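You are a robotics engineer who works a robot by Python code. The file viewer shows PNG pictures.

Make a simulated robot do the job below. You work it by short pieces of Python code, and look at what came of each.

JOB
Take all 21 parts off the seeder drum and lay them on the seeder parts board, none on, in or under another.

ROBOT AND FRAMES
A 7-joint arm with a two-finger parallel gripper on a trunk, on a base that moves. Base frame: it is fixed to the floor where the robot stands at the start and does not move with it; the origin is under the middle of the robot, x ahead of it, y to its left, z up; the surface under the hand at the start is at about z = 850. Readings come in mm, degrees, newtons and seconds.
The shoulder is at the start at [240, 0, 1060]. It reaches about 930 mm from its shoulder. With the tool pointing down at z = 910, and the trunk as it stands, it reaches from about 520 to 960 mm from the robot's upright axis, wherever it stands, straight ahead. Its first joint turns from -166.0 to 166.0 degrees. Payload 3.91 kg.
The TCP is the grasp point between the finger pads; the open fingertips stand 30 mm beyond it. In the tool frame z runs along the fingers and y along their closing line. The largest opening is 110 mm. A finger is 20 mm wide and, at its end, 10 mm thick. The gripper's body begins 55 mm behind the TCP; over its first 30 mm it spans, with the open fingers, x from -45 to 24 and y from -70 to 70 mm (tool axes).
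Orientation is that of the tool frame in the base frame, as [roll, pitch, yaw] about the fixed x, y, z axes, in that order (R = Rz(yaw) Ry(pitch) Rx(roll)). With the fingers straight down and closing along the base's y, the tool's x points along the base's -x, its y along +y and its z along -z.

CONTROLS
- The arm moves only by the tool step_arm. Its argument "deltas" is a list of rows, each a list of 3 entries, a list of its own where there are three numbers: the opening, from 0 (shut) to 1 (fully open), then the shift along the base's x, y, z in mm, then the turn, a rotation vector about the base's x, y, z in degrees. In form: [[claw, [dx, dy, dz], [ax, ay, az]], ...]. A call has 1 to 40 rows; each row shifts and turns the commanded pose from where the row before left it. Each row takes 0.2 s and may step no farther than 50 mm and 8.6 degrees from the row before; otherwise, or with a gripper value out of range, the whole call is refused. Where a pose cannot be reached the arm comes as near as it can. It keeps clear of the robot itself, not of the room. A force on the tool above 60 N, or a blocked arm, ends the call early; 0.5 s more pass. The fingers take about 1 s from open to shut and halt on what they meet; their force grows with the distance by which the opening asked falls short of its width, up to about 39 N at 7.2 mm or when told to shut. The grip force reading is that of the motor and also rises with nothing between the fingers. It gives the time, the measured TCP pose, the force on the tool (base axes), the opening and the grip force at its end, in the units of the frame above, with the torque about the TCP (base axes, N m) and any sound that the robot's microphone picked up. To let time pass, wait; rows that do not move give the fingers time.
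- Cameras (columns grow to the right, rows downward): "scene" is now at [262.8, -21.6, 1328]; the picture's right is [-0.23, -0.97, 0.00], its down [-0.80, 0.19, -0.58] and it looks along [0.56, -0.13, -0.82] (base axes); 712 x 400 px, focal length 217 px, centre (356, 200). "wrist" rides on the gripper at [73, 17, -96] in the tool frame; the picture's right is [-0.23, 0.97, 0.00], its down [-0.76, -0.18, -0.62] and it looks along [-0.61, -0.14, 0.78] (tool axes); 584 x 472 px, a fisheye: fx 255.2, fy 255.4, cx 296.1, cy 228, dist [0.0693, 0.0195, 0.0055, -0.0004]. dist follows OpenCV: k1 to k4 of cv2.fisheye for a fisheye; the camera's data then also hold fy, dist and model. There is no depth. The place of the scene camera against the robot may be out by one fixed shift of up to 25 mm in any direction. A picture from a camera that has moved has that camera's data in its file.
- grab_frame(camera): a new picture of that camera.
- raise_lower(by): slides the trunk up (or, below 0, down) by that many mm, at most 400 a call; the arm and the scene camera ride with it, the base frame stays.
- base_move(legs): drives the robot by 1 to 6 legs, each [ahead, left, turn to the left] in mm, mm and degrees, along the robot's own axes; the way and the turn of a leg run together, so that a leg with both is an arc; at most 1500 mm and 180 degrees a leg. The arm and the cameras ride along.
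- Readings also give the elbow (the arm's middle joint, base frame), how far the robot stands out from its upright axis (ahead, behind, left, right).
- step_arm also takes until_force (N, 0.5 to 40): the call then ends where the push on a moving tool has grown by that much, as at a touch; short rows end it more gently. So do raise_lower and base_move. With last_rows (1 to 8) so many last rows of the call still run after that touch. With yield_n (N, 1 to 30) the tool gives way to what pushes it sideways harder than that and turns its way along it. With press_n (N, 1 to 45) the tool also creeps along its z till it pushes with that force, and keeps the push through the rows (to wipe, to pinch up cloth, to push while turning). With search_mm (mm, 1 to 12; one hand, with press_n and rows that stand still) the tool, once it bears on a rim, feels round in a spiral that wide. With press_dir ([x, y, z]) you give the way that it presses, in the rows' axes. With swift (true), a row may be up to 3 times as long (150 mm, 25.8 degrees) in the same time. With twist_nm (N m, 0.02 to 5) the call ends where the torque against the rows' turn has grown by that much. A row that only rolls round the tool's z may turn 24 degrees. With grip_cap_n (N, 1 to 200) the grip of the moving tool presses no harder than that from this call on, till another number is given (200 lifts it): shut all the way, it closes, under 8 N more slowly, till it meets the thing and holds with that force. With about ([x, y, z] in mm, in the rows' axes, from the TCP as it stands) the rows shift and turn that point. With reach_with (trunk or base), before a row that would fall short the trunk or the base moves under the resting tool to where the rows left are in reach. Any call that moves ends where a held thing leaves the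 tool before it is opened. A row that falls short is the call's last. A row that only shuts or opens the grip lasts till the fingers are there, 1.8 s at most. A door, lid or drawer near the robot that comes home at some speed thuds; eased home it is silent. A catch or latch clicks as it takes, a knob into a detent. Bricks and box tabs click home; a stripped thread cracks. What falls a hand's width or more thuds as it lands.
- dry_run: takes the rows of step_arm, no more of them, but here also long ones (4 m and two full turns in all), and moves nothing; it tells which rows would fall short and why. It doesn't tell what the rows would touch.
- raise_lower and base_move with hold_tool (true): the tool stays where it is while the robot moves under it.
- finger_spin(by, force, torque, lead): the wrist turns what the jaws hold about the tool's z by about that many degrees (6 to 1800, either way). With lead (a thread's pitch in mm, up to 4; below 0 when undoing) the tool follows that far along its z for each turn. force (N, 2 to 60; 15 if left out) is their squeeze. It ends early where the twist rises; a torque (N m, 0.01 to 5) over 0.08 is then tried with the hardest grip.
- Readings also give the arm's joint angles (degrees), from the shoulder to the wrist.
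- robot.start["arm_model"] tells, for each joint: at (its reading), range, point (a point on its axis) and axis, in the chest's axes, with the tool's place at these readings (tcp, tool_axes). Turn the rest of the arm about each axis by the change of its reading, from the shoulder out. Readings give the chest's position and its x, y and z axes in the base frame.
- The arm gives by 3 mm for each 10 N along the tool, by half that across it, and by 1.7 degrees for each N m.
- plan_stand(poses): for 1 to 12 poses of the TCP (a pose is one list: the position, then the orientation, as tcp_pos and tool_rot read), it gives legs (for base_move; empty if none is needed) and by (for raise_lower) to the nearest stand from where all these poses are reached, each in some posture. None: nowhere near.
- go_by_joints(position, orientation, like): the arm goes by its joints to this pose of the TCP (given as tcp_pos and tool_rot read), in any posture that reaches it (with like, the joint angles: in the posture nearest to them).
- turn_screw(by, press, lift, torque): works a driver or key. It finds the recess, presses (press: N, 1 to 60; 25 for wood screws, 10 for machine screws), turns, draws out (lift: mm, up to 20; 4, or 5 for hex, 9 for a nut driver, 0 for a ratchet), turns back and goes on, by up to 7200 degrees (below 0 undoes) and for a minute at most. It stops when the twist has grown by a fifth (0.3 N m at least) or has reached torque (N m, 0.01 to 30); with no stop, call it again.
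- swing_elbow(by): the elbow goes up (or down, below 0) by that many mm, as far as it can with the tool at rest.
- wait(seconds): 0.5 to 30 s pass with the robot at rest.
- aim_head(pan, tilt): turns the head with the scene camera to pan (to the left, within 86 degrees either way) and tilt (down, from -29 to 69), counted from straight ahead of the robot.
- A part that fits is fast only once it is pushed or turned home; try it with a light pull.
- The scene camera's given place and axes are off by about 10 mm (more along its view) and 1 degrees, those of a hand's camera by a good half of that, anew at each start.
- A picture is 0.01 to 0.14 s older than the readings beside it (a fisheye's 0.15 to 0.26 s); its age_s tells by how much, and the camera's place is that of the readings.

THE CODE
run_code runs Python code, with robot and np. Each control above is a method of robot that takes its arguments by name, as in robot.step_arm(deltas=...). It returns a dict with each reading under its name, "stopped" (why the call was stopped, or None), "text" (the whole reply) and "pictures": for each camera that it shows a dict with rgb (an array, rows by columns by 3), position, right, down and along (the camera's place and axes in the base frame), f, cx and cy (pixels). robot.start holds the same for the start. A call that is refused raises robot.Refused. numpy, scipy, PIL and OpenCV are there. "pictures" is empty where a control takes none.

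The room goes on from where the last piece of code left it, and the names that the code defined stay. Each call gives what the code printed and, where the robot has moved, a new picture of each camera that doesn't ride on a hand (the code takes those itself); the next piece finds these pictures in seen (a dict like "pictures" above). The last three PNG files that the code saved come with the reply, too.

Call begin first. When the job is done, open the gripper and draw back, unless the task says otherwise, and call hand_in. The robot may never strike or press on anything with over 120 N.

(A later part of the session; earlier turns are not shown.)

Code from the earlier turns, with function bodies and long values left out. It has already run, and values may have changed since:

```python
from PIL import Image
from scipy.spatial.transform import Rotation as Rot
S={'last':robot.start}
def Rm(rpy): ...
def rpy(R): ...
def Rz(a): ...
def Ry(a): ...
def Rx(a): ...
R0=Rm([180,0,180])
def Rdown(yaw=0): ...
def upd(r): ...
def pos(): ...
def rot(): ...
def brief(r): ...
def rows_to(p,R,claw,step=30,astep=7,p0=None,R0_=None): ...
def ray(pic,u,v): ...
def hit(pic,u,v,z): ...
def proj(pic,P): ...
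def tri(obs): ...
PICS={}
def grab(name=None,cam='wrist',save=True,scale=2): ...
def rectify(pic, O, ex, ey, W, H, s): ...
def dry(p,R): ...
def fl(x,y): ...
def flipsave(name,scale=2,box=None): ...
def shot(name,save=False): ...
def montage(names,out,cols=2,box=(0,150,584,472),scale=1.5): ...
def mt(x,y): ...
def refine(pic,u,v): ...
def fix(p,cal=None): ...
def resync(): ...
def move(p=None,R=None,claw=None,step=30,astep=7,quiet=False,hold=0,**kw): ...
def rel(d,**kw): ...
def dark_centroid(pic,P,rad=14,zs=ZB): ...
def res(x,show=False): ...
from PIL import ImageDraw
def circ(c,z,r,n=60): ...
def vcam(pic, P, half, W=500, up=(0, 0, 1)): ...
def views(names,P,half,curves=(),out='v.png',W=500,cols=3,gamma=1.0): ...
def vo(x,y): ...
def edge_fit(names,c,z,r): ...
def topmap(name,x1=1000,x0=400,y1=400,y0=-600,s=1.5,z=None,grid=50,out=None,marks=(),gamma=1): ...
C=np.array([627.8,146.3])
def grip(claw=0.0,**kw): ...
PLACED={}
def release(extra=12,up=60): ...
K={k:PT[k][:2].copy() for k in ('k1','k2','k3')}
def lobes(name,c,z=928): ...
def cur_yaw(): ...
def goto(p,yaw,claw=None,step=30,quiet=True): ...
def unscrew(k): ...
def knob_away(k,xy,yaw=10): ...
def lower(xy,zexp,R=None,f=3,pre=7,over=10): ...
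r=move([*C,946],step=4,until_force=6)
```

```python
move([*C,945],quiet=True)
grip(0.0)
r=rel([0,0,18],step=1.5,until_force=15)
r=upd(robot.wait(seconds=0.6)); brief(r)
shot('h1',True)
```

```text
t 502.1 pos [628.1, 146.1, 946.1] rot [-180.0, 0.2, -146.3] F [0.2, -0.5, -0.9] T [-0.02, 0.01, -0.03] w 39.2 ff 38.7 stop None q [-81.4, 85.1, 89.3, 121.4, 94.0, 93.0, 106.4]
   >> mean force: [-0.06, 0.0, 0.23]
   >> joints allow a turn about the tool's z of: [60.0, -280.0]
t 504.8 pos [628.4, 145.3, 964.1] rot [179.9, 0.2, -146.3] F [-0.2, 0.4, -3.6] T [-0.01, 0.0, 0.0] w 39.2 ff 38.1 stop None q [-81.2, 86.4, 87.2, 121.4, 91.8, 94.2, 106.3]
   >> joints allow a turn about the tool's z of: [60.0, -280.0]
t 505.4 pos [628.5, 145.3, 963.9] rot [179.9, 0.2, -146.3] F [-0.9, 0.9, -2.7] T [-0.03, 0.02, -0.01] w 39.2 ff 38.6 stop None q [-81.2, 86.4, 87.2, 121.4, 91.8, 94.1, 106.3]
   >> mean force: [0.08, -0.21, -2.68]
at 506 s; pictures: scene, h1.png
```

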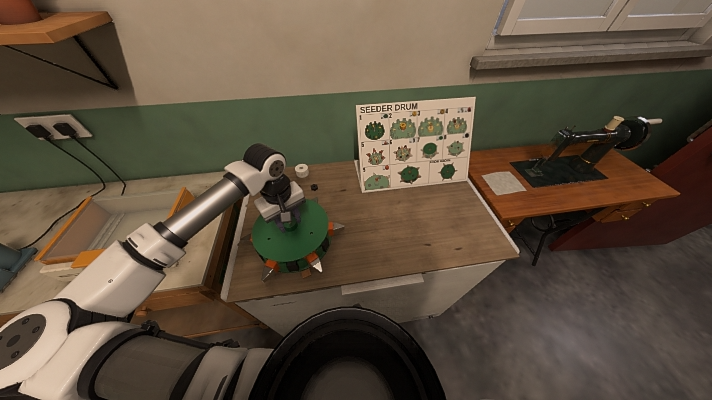

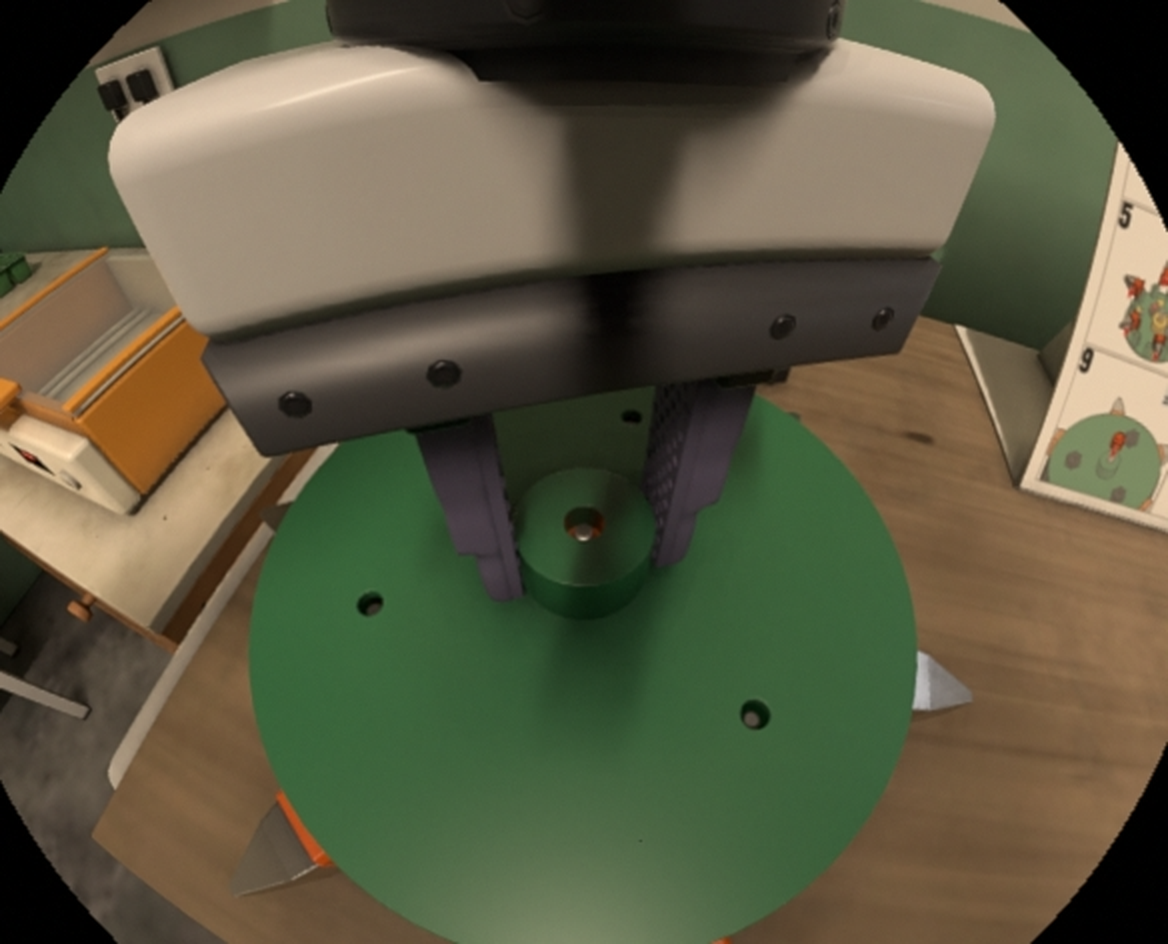

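```python
r=rel([0,0,35],step=2.5,until_force=10)
if not r['stopped']:
    rel([0,0,30],step=10,quiet=True)
    grab('s1',cam='scene')
    r=goto([655,-375,1025],10,step=20); brief(r)
shot('h2',True)
```

```text
t 509.1 pos [627.6, 145.3, 999.8] rot [-180.0, 0.2, -146.3] F [0.4, -0.3, -2.2] T [0.01, 0.0, 0.0] w 39.2 ff 38.1 stop None q [-80.9, 89.0, 83.1, 121.0, 87.5, 96.3, 106.1]
   >> joints allow a turn about the tool's z of: [60.0, -280.0]
t 516.2 pos [654.9, -375.7, 1026.2] rot [-179.8, 0.2, -169.9] F [-0.6, -0.7, -1.4] T [0.0, -0.02, 0.02] w 39.2 ff 39.1 stop None q [-2.7, 96.8, 86.7, 89.0, 83.6, 93.2, 83.2]
   >> joints allow a turn about the tool's z of: [80.0, -260.0]
at 517 s; pictures: scene, s1.png, h2.png
```

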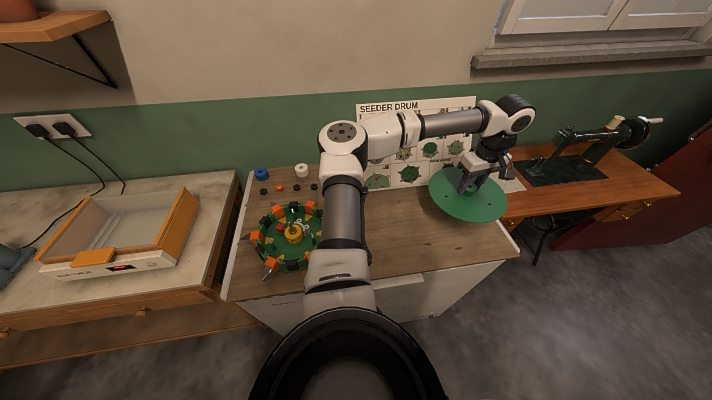

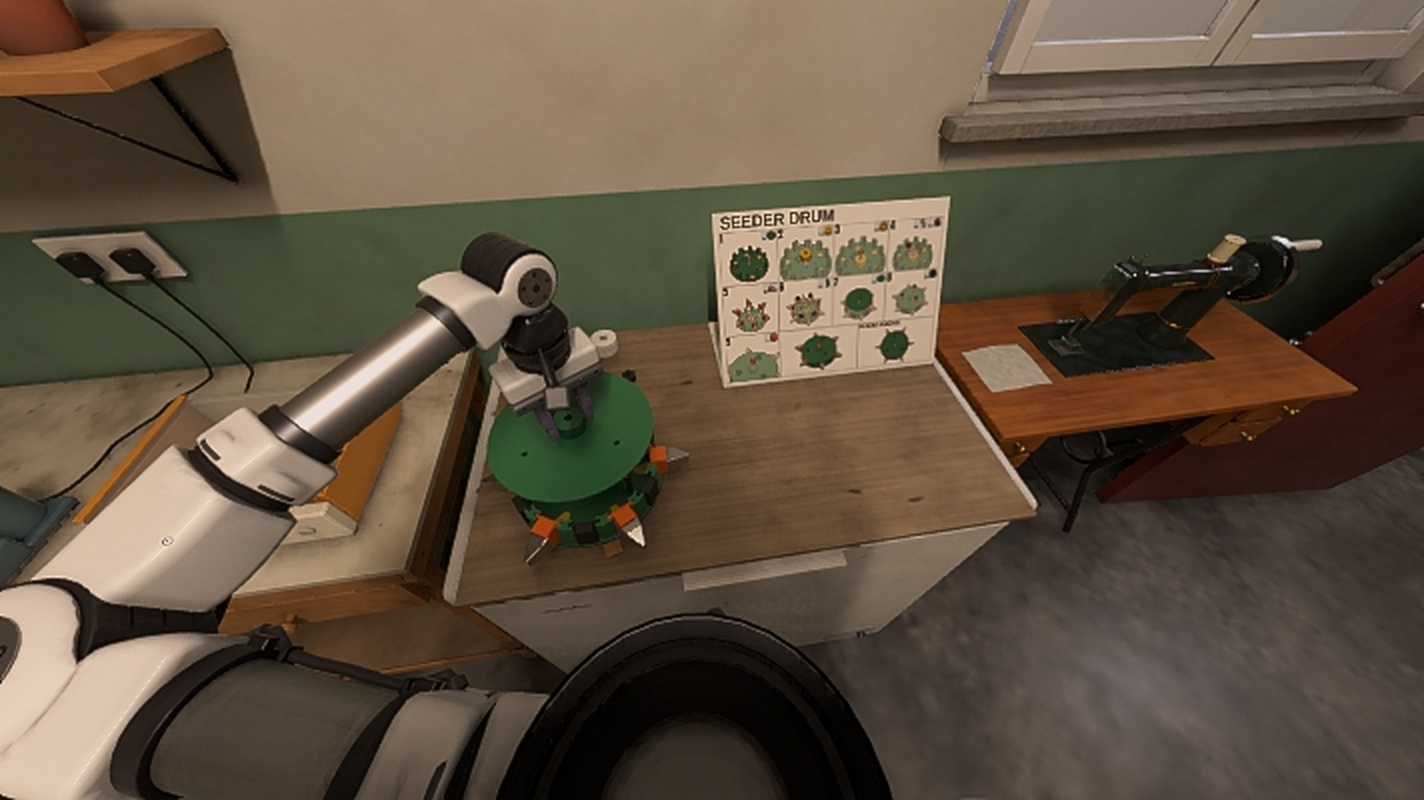

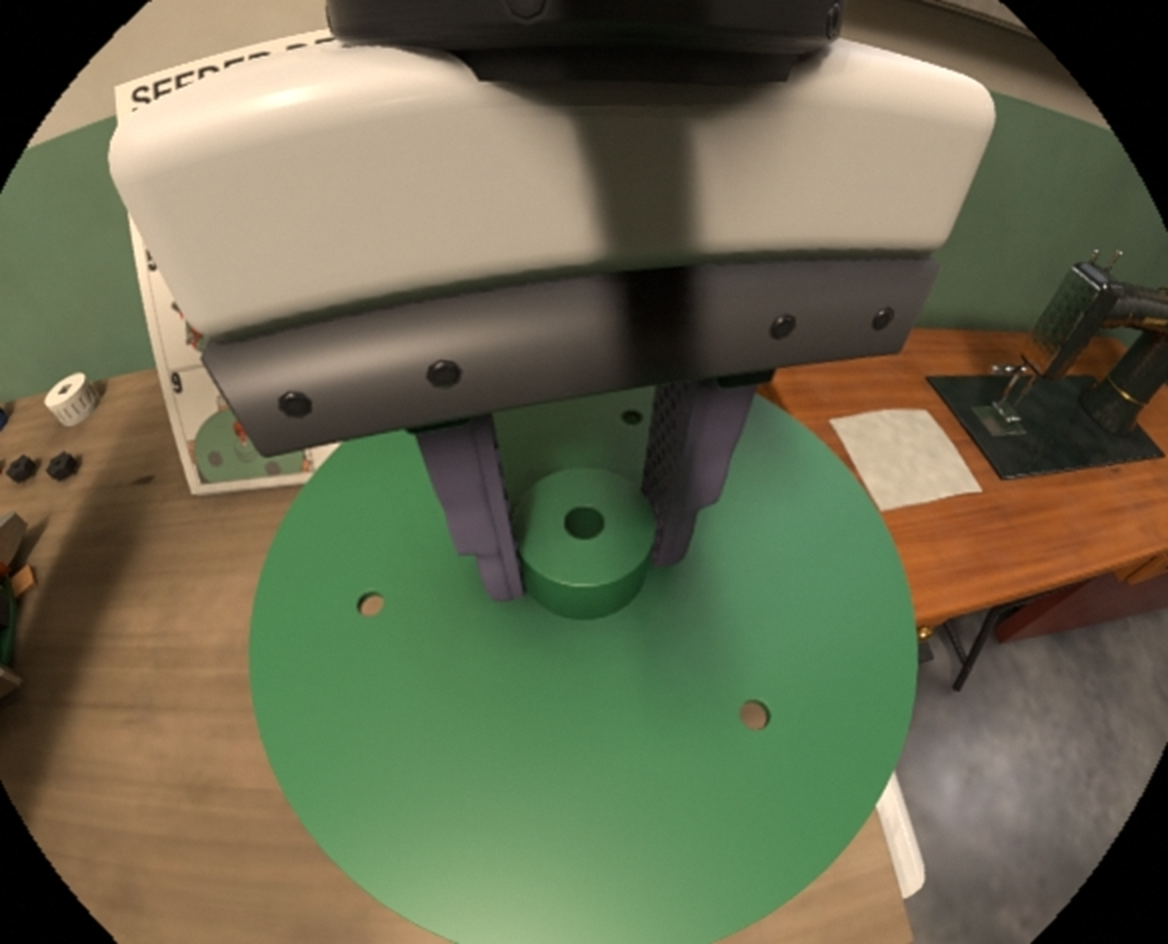

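```python
r=lower([660,-385],901,pre=20,f=4)
if r['stopped']:
    release(14,110); PLACED['cover']=(660,-385)
    shot('h3',True)
    goto([*C,1040],0,claw=1.0); shot('i0',True)
```

```text
t 523.8 pos [660.0, -383.4, 898.4] rot [-179.9, 0.2, -169.9] F [-0.5, -0.6, -1.3] T [0.0, -0.03, 0.0] w 39.2 ff 38.4 stop stopped in row 24: the force on the tool changed by as much as was asked; the commanded pose now lies on the row's line, as far along as the tool got q [-0.9, 87.7, 96.1, 86.9, 92.2, 83.7, 83.7]
   >> joints allow a turn about the tool's z of: [80.0, -260.0]
   >> stopped in row 24: the force on the tool changed by as much as was asked; the commanded pose now lies on the row's line, as far along as the tool got
  resynced; off by [0.  1.6 7.4]
lower: expected 901 got 898.4 touched
t 524.8 pos [660.1, -383.4, 898.4] rot [-179.9, 0.1, -169.9] F [-0.3, -1.0, -0.6] T [-0.01, 0.01, 0.0] w 52.8 ff 0.1 stop None q [-0.8, 87.7, 96.1, 86.8, 92.2, 83.7, 83.7]
   >> mean force: [-0.02, 0.24, -0.58]
   >> joints allow a turn about the tool's z of: [80.0, -260.0]
t 527.3 pos [658.9, -385.7, 1010.2] rot [-179.9, 0.1, -169.9] F [-0.4, 0.6, -0.5] T [-0.02, 0.01, -0.02] w 52.8 ff 0.1 stop None q [-1.1, 96.1, 88.7, 86.9, 84.2, 91.5, 83.9]
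   >> joints allow a turn about the tool's z of: [80.0, -260.0]
at 533 s; pictures: scene, h3.png, i0.png
```

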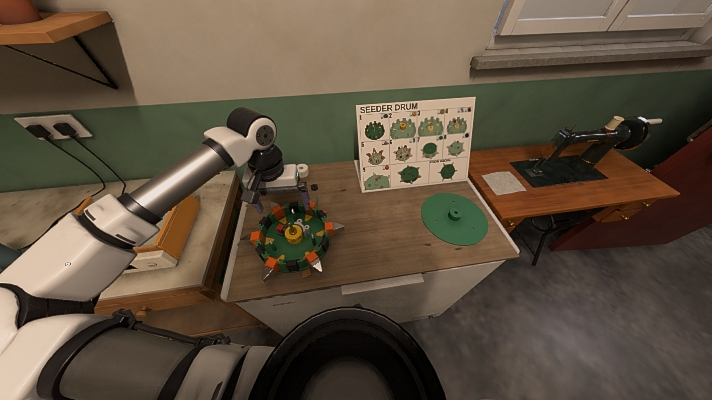

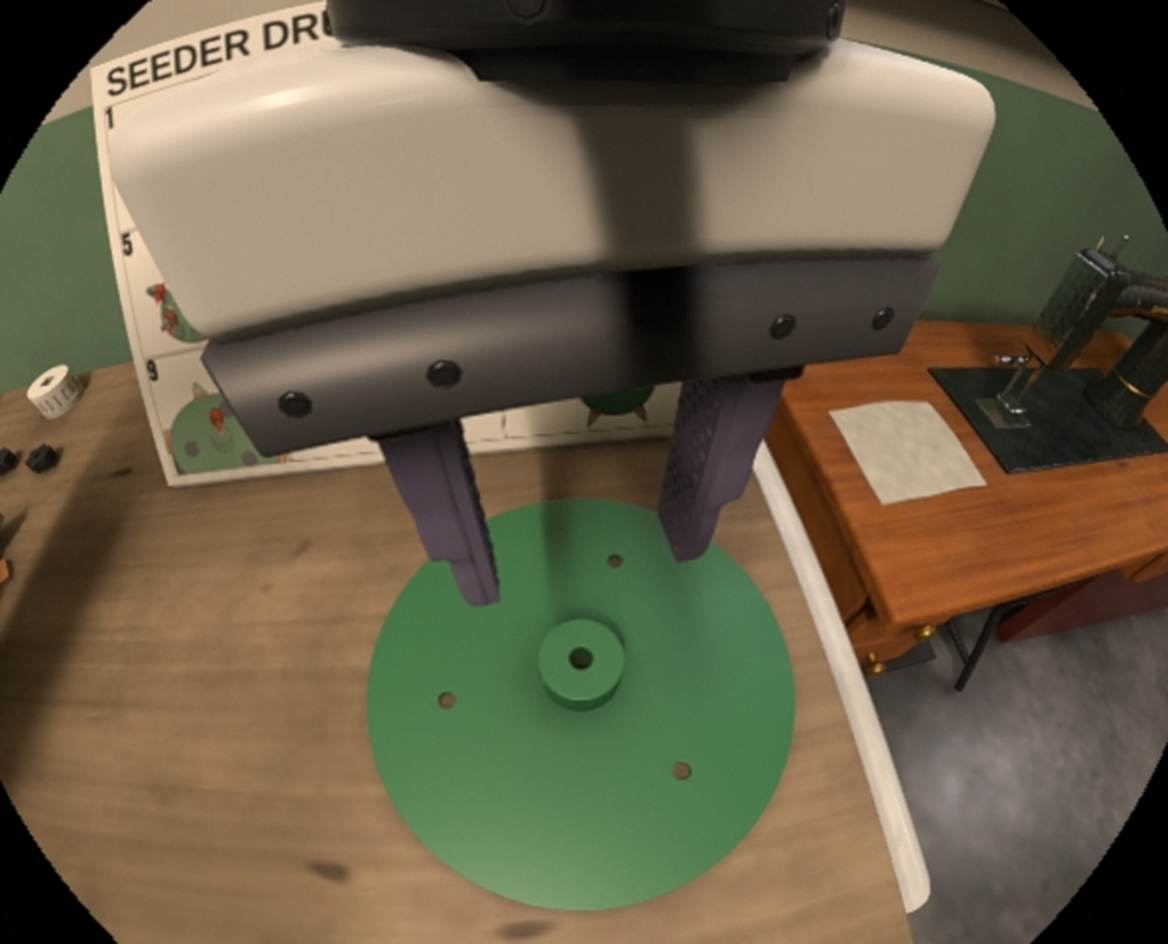

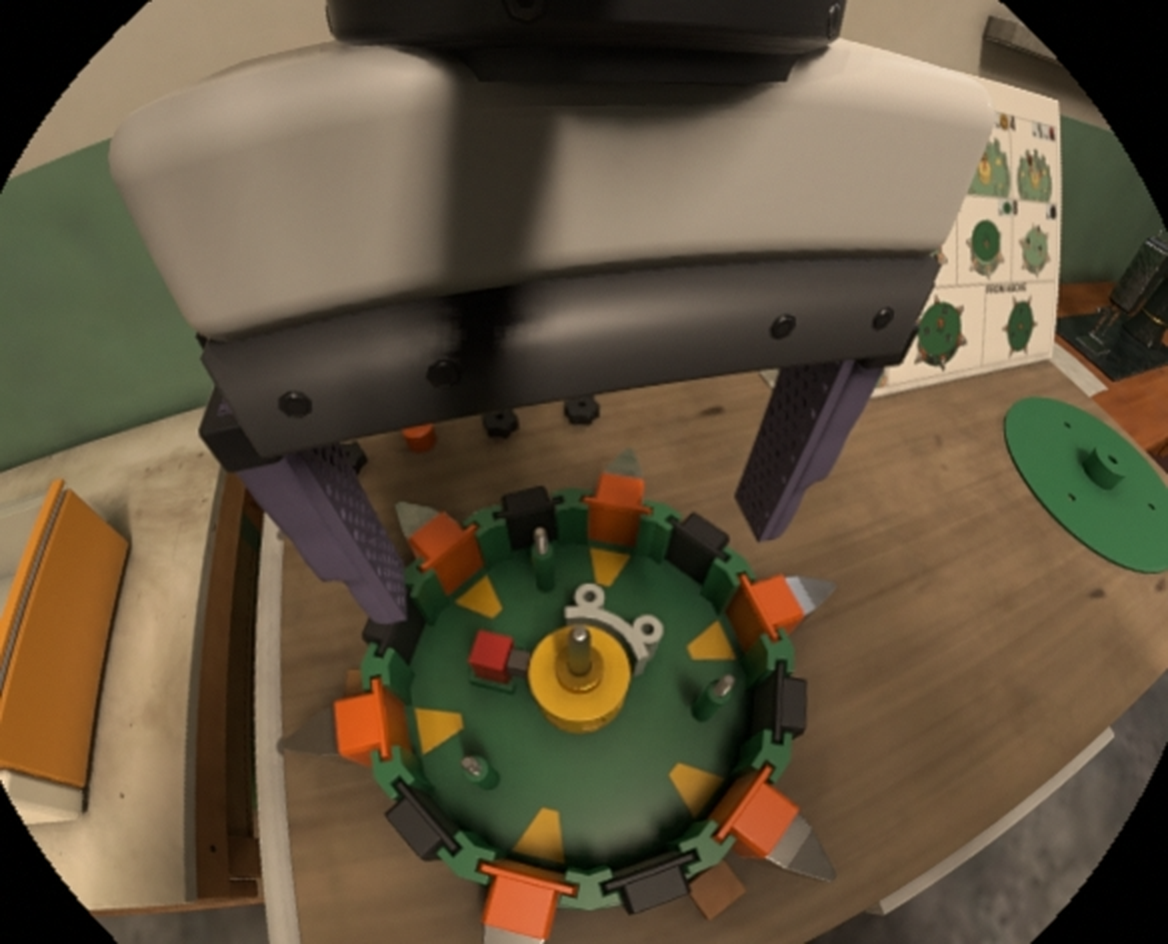

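```python
vs=[('j0',0,20,0,995),('j1',0,-30,0,995),('j2',60,10,0,995),('j3',120,10,0,995),('j4',180,10,0,995),('j5',240,10,0,995),('j6',280,10,0,995)]
for n,yaw,dx,dy,z in vs:
    d=Rz(yaw)@np.array([dx,dy,0])
    r=goto([C[0]+d[0],C[1]+d[1],z],yaw); shot(n)
goto([C[0]+50,C[1],1030],90)
goto([C[0]+80,C[1],1030],0); shot('j7')
views(['j0','j2','j3','j4'],[*C,895],135,W=800,cols=2,gamma=0.7)
views(['j1','j5','j6','j7'],[*C,895],135,W=800,cols=2,gamma=0.7,out='v2.png')
```

```text
at 559 s; pictures: scene, v.png, v2.png
```

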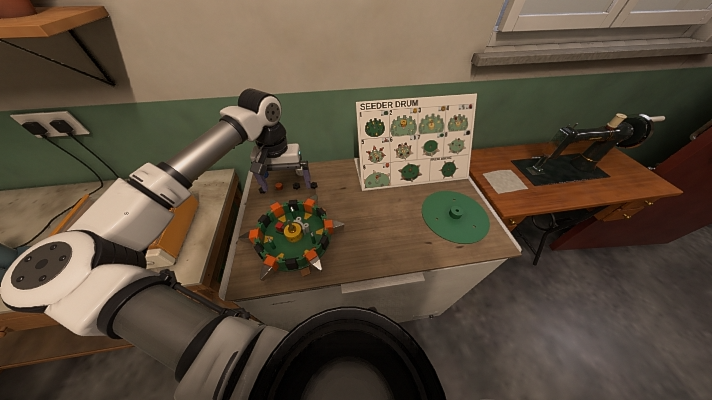

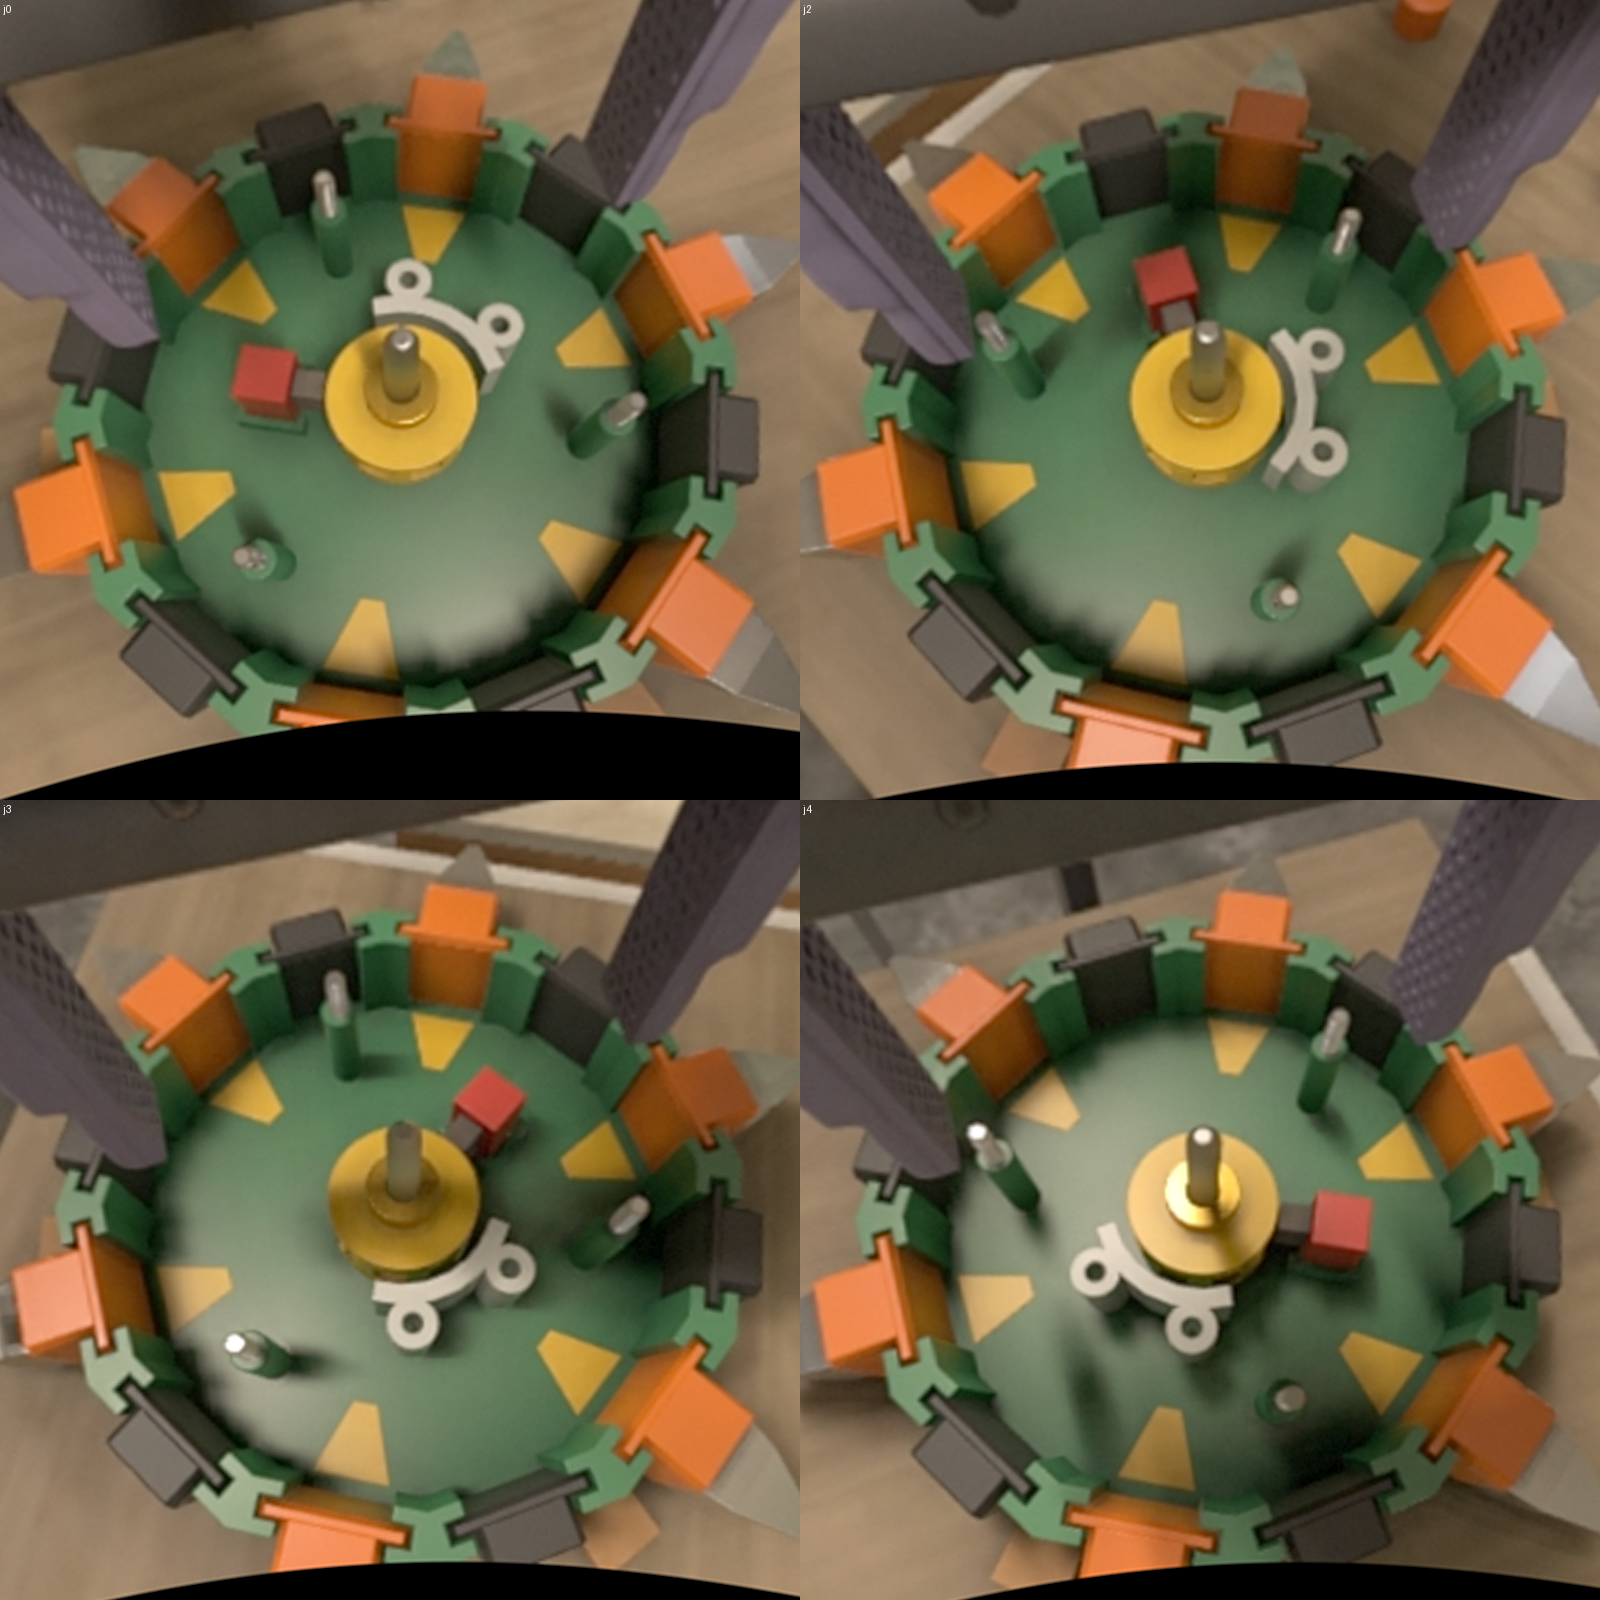

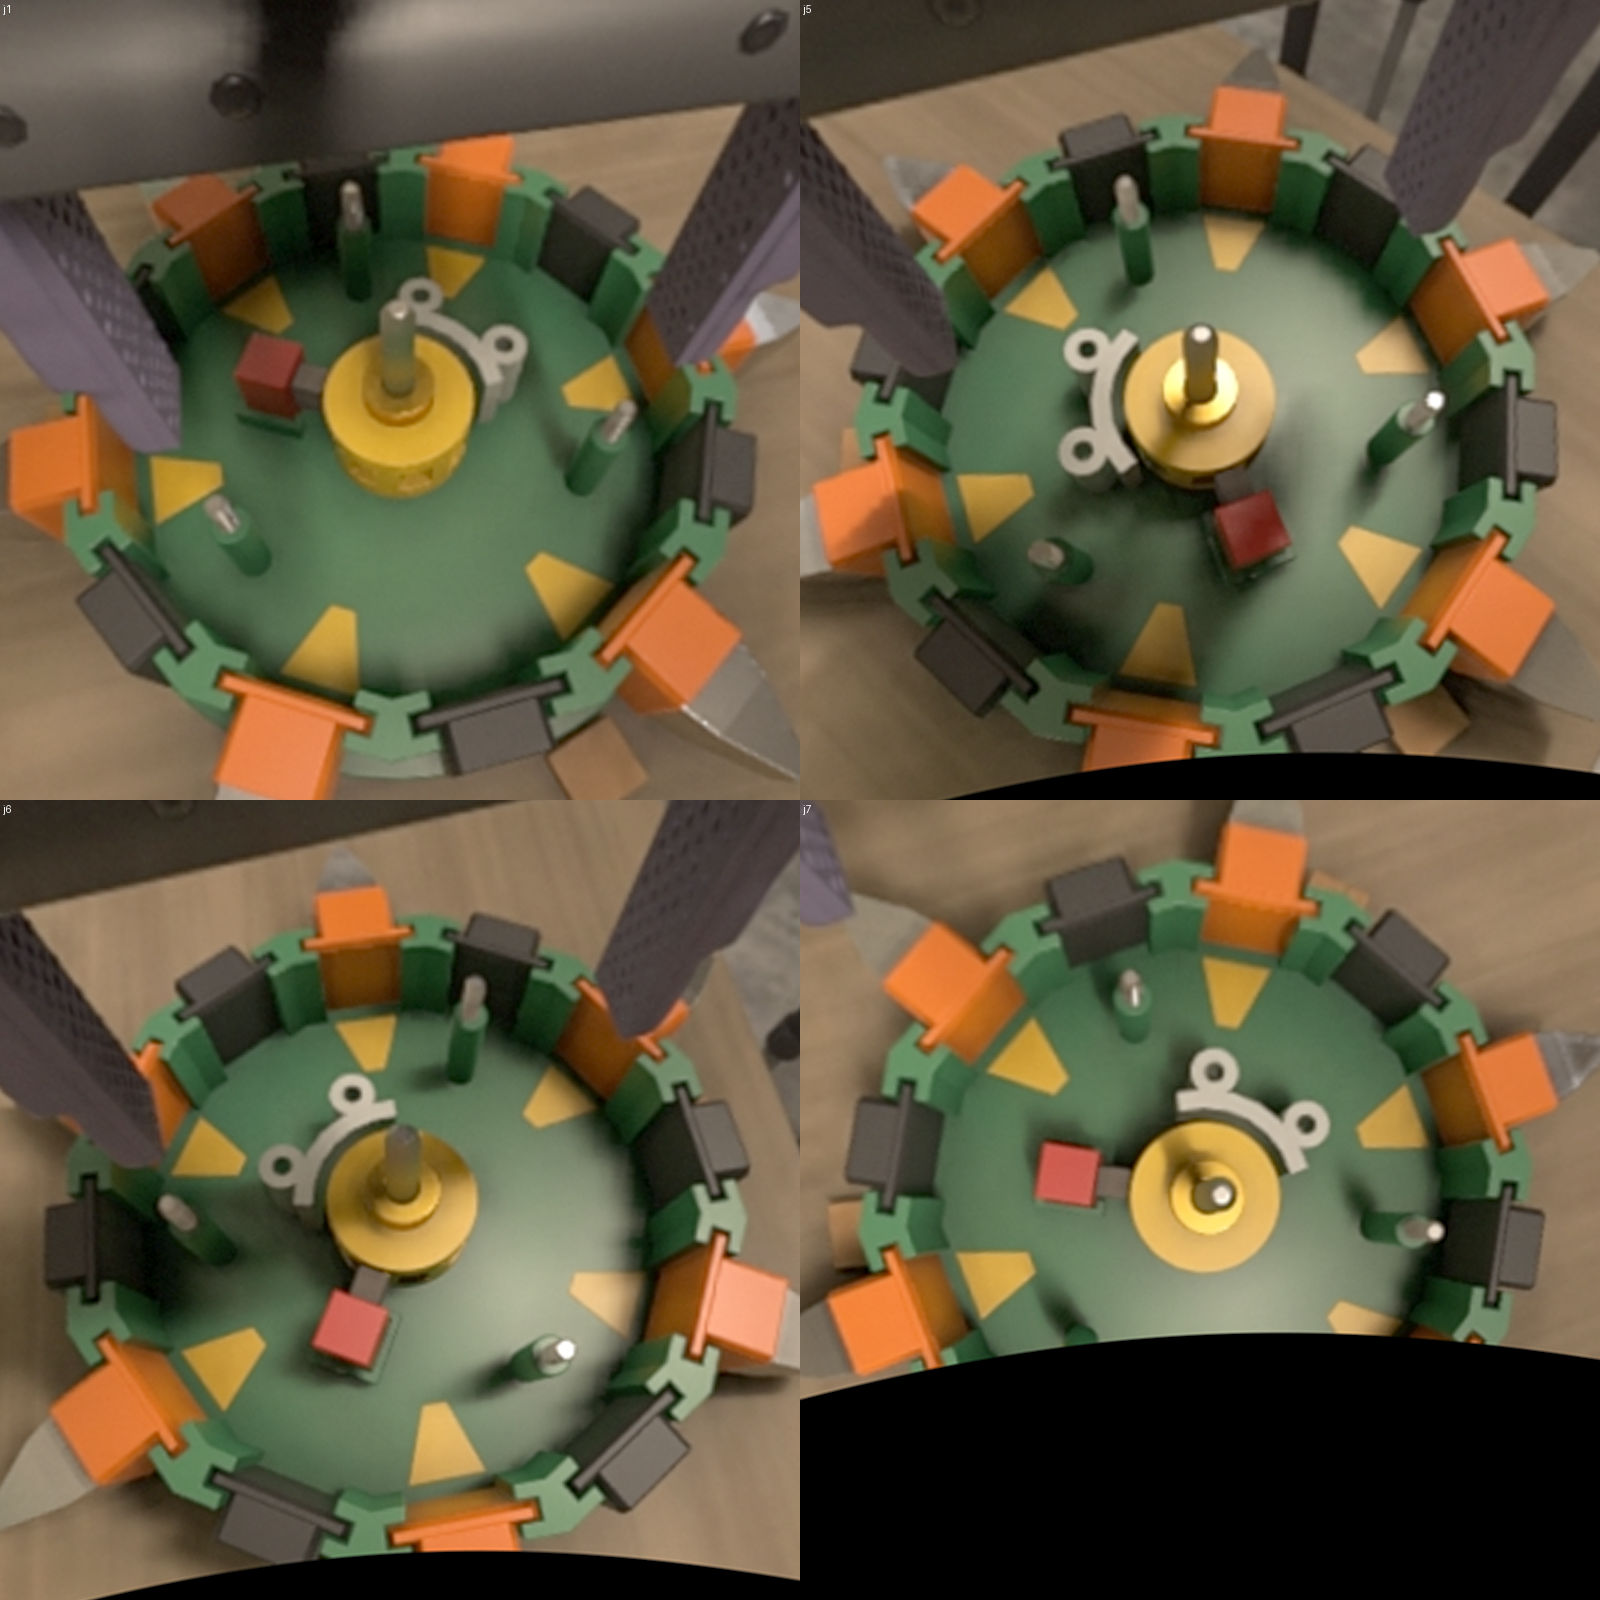

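```python
A0=3.5
def er(a): return np.array([np.cos(np.radians(a)),np.sin(np.radians(a)),0])
def et(a): return np.array([-np.sin(np.radians(a)),np.cos(np.radians(a)),0])
def slot(a,r,t,z): return np.array([C[0],C[1],z])+er(a)*r+et(a)*t
def local(name,a,z,r0=70,r1=140,t=35,s=7,gamma=0.65,grid=10,org=None):
    O=slot(a,r1,t,z) if org is None else np.array([org[0],org[1],z])+er(a)*r1+et(a)*t
    im=rectify(PICS[name],O,-et(a),-er(a),int(2*t*s),int((r1-r0)*s),s)
    im=Image.fromarray((255*(im/255.)**gamma).astype(np.uint8)); dr=ImageDraw.Draw(im)
    for r in range(int(np.ceil(r0/grid)*grid),int(r1)+1,grid):
        dr.text((2,(r1-r)*s-5),str(r),fill='yellow')
        for tt in range(-int(t//grid)*grid,int(t)+1,grid):
            u,v=(t-tt)*s,(r1-r)*s; dr.line([u-2,v,u+2,v],fill='cyan'); dr.line([u,v-2,u,v+2],fill='cyan')
    dr.text((40,3),'%s a=%g z=%g'%(name,a,z),fill='white')
    return im
def sheet(ims,out,cols=3):
    w,h=ims[0].size; rows=(len(ims)+cols-1)//cols
    M=Image.new('RGB',(w*min(cols,len(ims)),h*rows))
    for k,i in enumerate(ims): M.paste(i,((k%cols)*w,(k//cols)*h))
    M.save(out)
sheet([local(n,243.5,907) for n in ('j0','j1','j2','j3','j5','j6')],'v.png')
sheet([local(n,273.5,907,r0=75,r1=165,s=6,t=40) for n in ('j0','j7','j2','j3','j5','j6')],'v2.png')
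```

```text
at 559 s; pictures: v.png, v2.png
```

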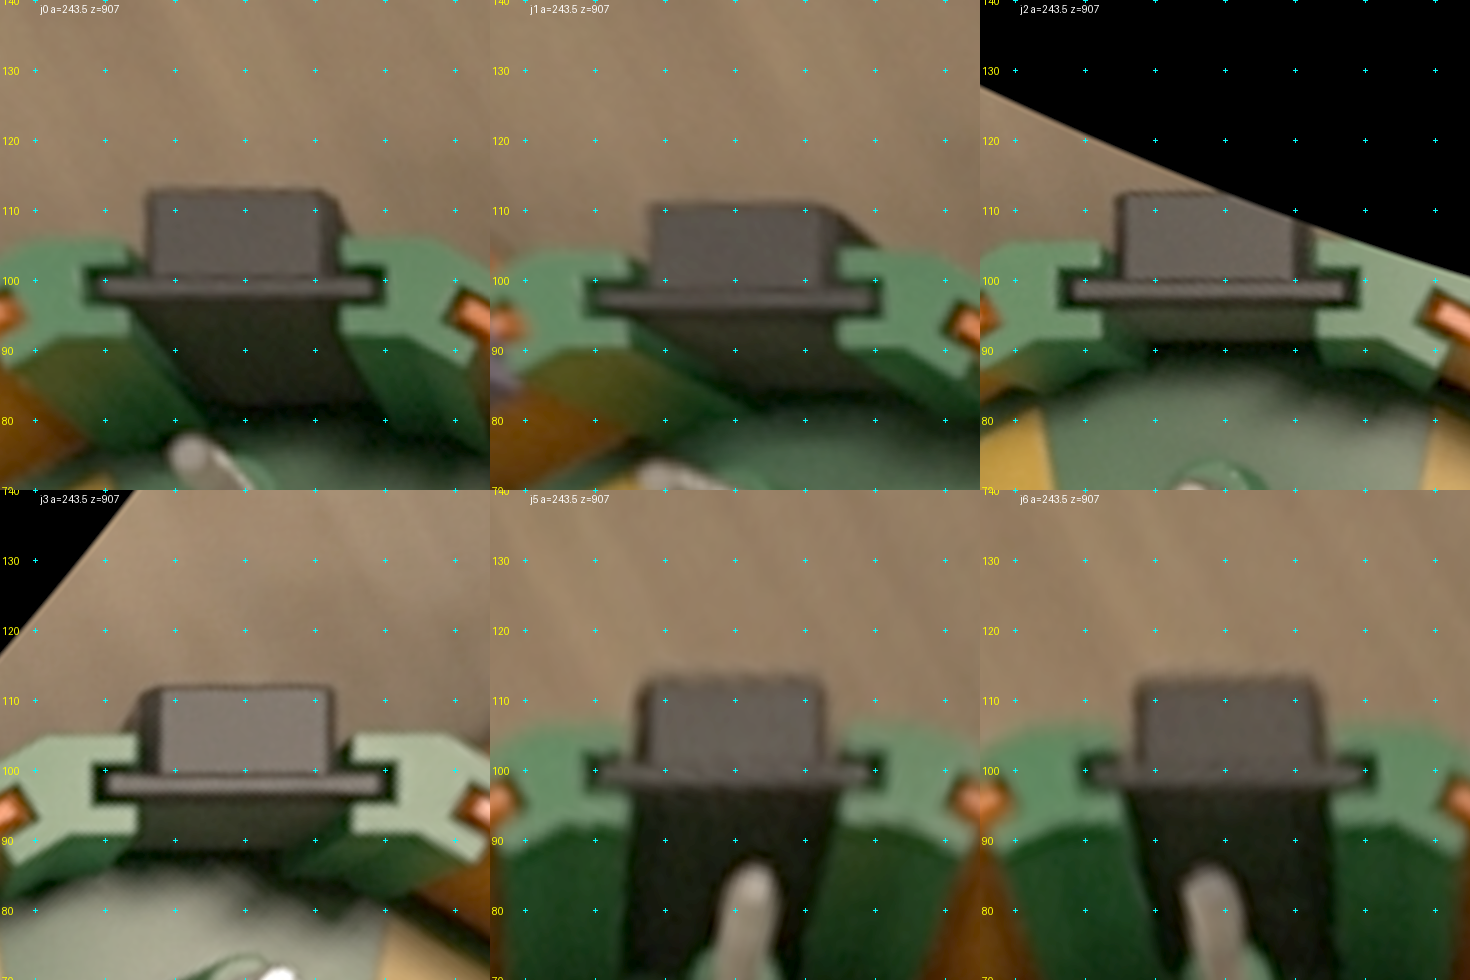

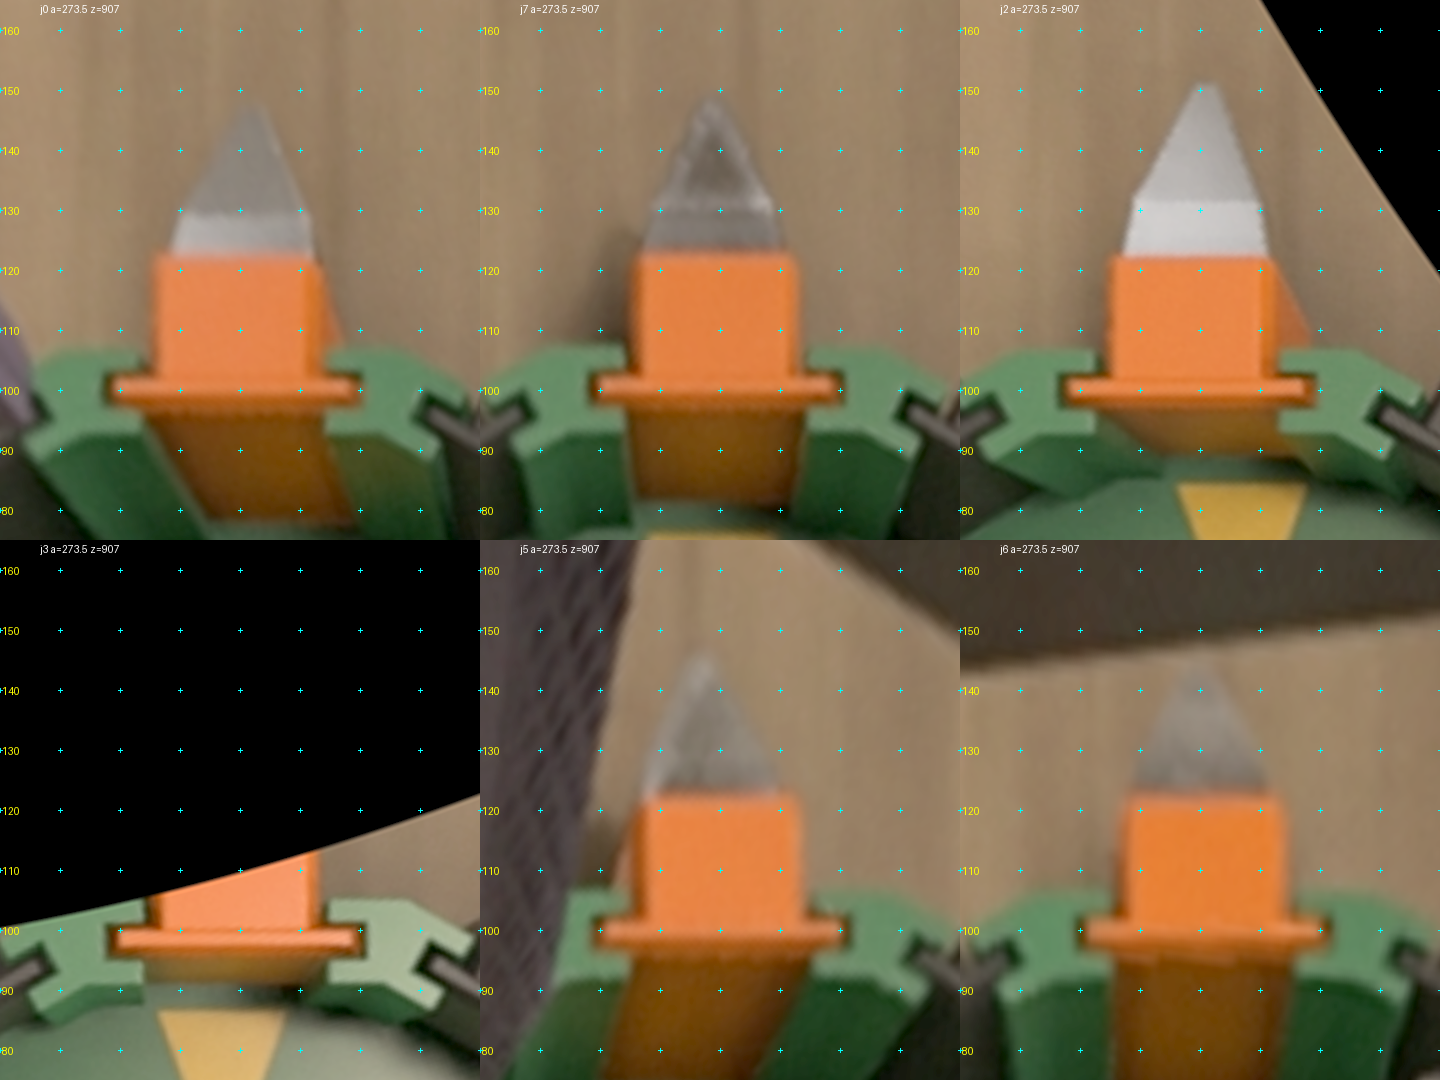

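```python
goto([620,-70,1030],90)
Rt=Rz(90)@Ry(-30)@R0
dry([600,-60,940],Rt)
r=move([600,-60,960],Rt); r=move([600,-55,935],Rt,step=10)
shot('l0',True)
views(['l0'],slot(243.5,105,0,888),90,[np.array([slot(243.5,113,13,z) for z in (862,870,880,890,900,907)]),]+[slot(243.5,113,13,z)[None] for z in (870,880,890,900)],W=1100,gamma=0.55)
```

```text
every row is in reach
t 563.7 pos [598.9, -61.7, 960.6] rot [-179.7, 29.9, -89.9] F [0.8, 0.2, 0.5] T [0.0, 0.01, 0.01] w 110.1 ff 0.0 stop None q [-35.5, 107.1, 102.9, 125.2, 84.8, 99.7, 3.3]
   >> joints allow a turn about the tool's z of: [160.0, -170.0]
t 564.8 pos [597.6, -55.6, 935.4] rot [-179.9, 29.6, -90.0] F [0.3, -0.5, 0.0] T [0.01, 0.0, -0.02] w 110.1 ff 0.1 stop None q [-35.5, 105.3, 106.1, 125.3, 88.0, 97.9, 2.8]
   >> joints allow a turn about the tool's z of: [160.0, -170.0]
at 565 s; pictures: scene, l0.png, v.png
```

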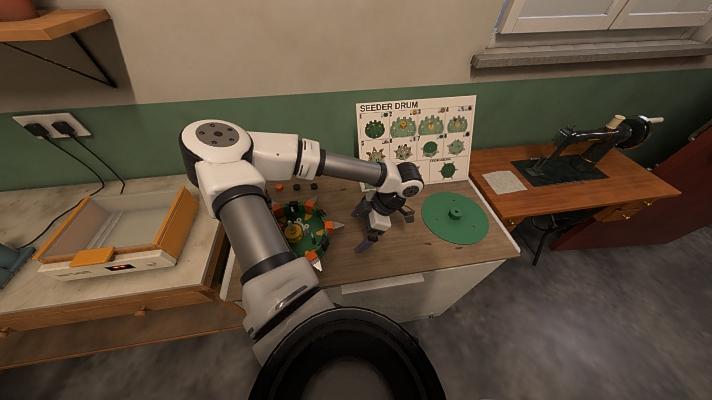

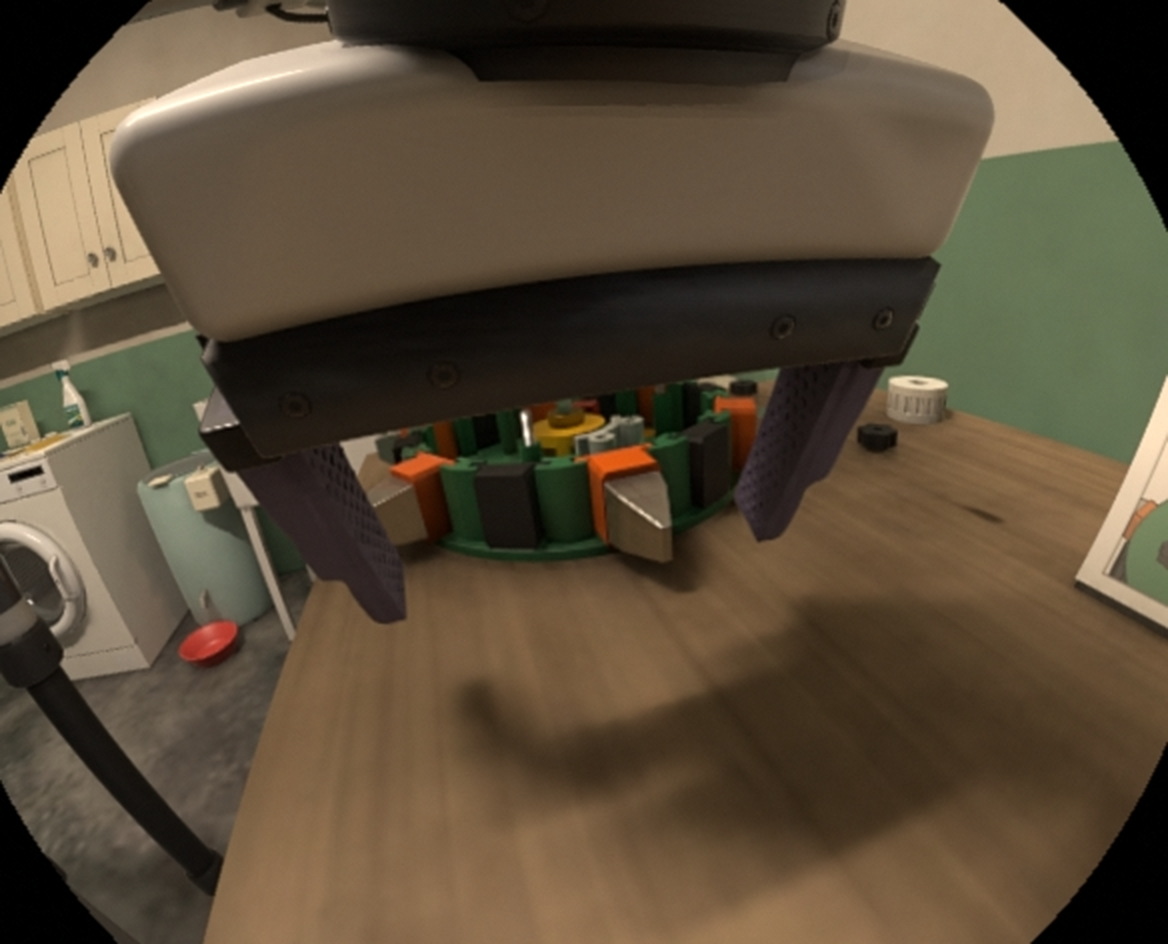

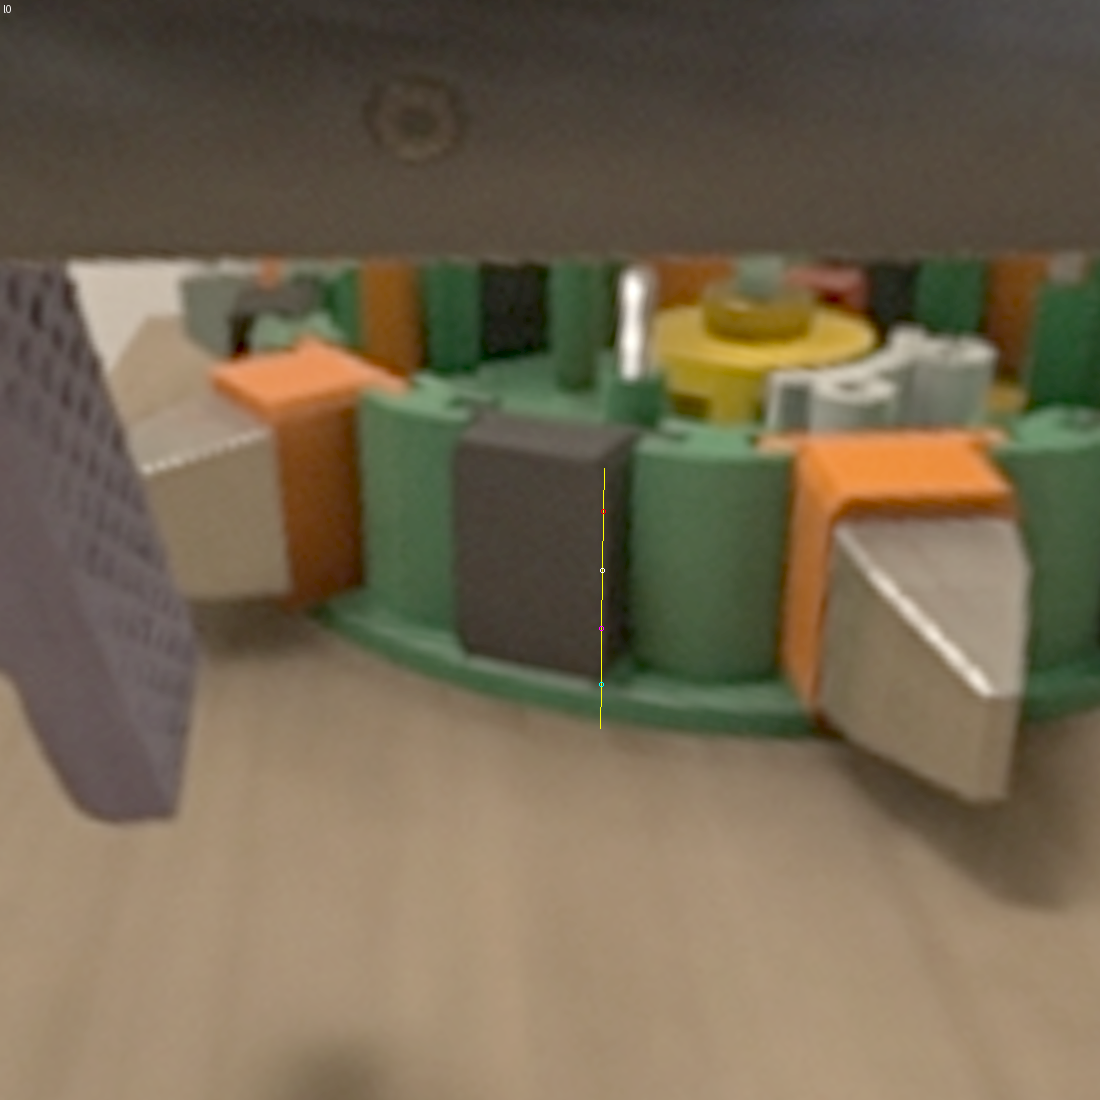

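```python
def move(p=None,R=None,claw=None,step=30,astep=7,quiet=False,hold=0,**kw):
    if claw is not None: S['claw']=claw
    p=S['cp'] if p is None else np.array(p,float)
    R=S['cR'] if R is None else R
    p0=S['cp'].copy(); Rs=S['cR'].copy()
    rows=rows_to(p,R,S['claw'],step,astep,S['cp'],S['cR'])+[[S['claw'],[0,0,0],[0,0,0]]]*hold
    for i in range(0,len(rows),40):
        r=upd(robot.step_arm(deltas=rows[i:i+40],**kw))
        if r['stopped']: break
    if not quiet or (r['stopped'] and 'as was asked' not in r['stopped']) or 'heard' in r['text']: brief(r)
    S['cp']=p.copy(); S['cR']=R.copy()
    if r['stopped'] and 'row\'s line' in r['stopped'] and np.allclose(R,Rs,atol=1e-6):
        d=(p-p0)/np.linalg.norm(p-p0); S['cp']=p0+d*((pos()-p0)@d)
    elif r['stopped'] or np.linalg.norm(pos()-p)>12:
        S['cp']=pos(); S['cR']=rot(); print('  resynced; off by',np.round(pos()-p,1))
    return r
def trim(n=4):
    # small free-air wiggles; the mean reading corrects my record of the commanded pose
    ep=[];erv=[]
    for i in range(n):
        rel([0,0,6 if i%2==0 else -6],quiet=True,hold=2)
        ep.append(pos()-S['cp']); erv.append(Rot.from_matrix(rot()@S['cR'].T).as_rotvec(degrees=True))
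    print('trim',np.round(np.mean(ep,0),2),np.round(np.mean(erv,0),2))
    return np.mean(ep,0),np.mean(erv,0)
move([600,-70,1030],quiet=True); move([600,-70,1030],Rdown(90),quiet=True)
a=303.5
P=slot(a,105.2,0,1000)
goto(P,33.5,claw=28/110)
print(trim())
move([P[0],P[1],945],step=15,quiet=True)
shot('m0',True); brief(S['last'])
```

```text
trim [-1.59  0.15 -0.08] [ 0.08  0.05 -0.3 ]
(array([-1.58877085,  0.14978848, -0.075     ]), array([ 0.08353289,  0.05497526, -0.29999992]))
t 575.2 pos [685.2, 57.4, 945.0] rot [179.9, 0.0, -146.8] F [-0.5, 0.5, -0.5] T [-0.01, -0.02, 0.01] w 27.9 ff 0.0 stop None q [-64.8, 89.6, 91.5, 114.6, 90.9, 88.8, 96.9]
   >> mean force: [-0.17, 0.03, 0.05]
at 575 s; pictures: scene, m0.png
```

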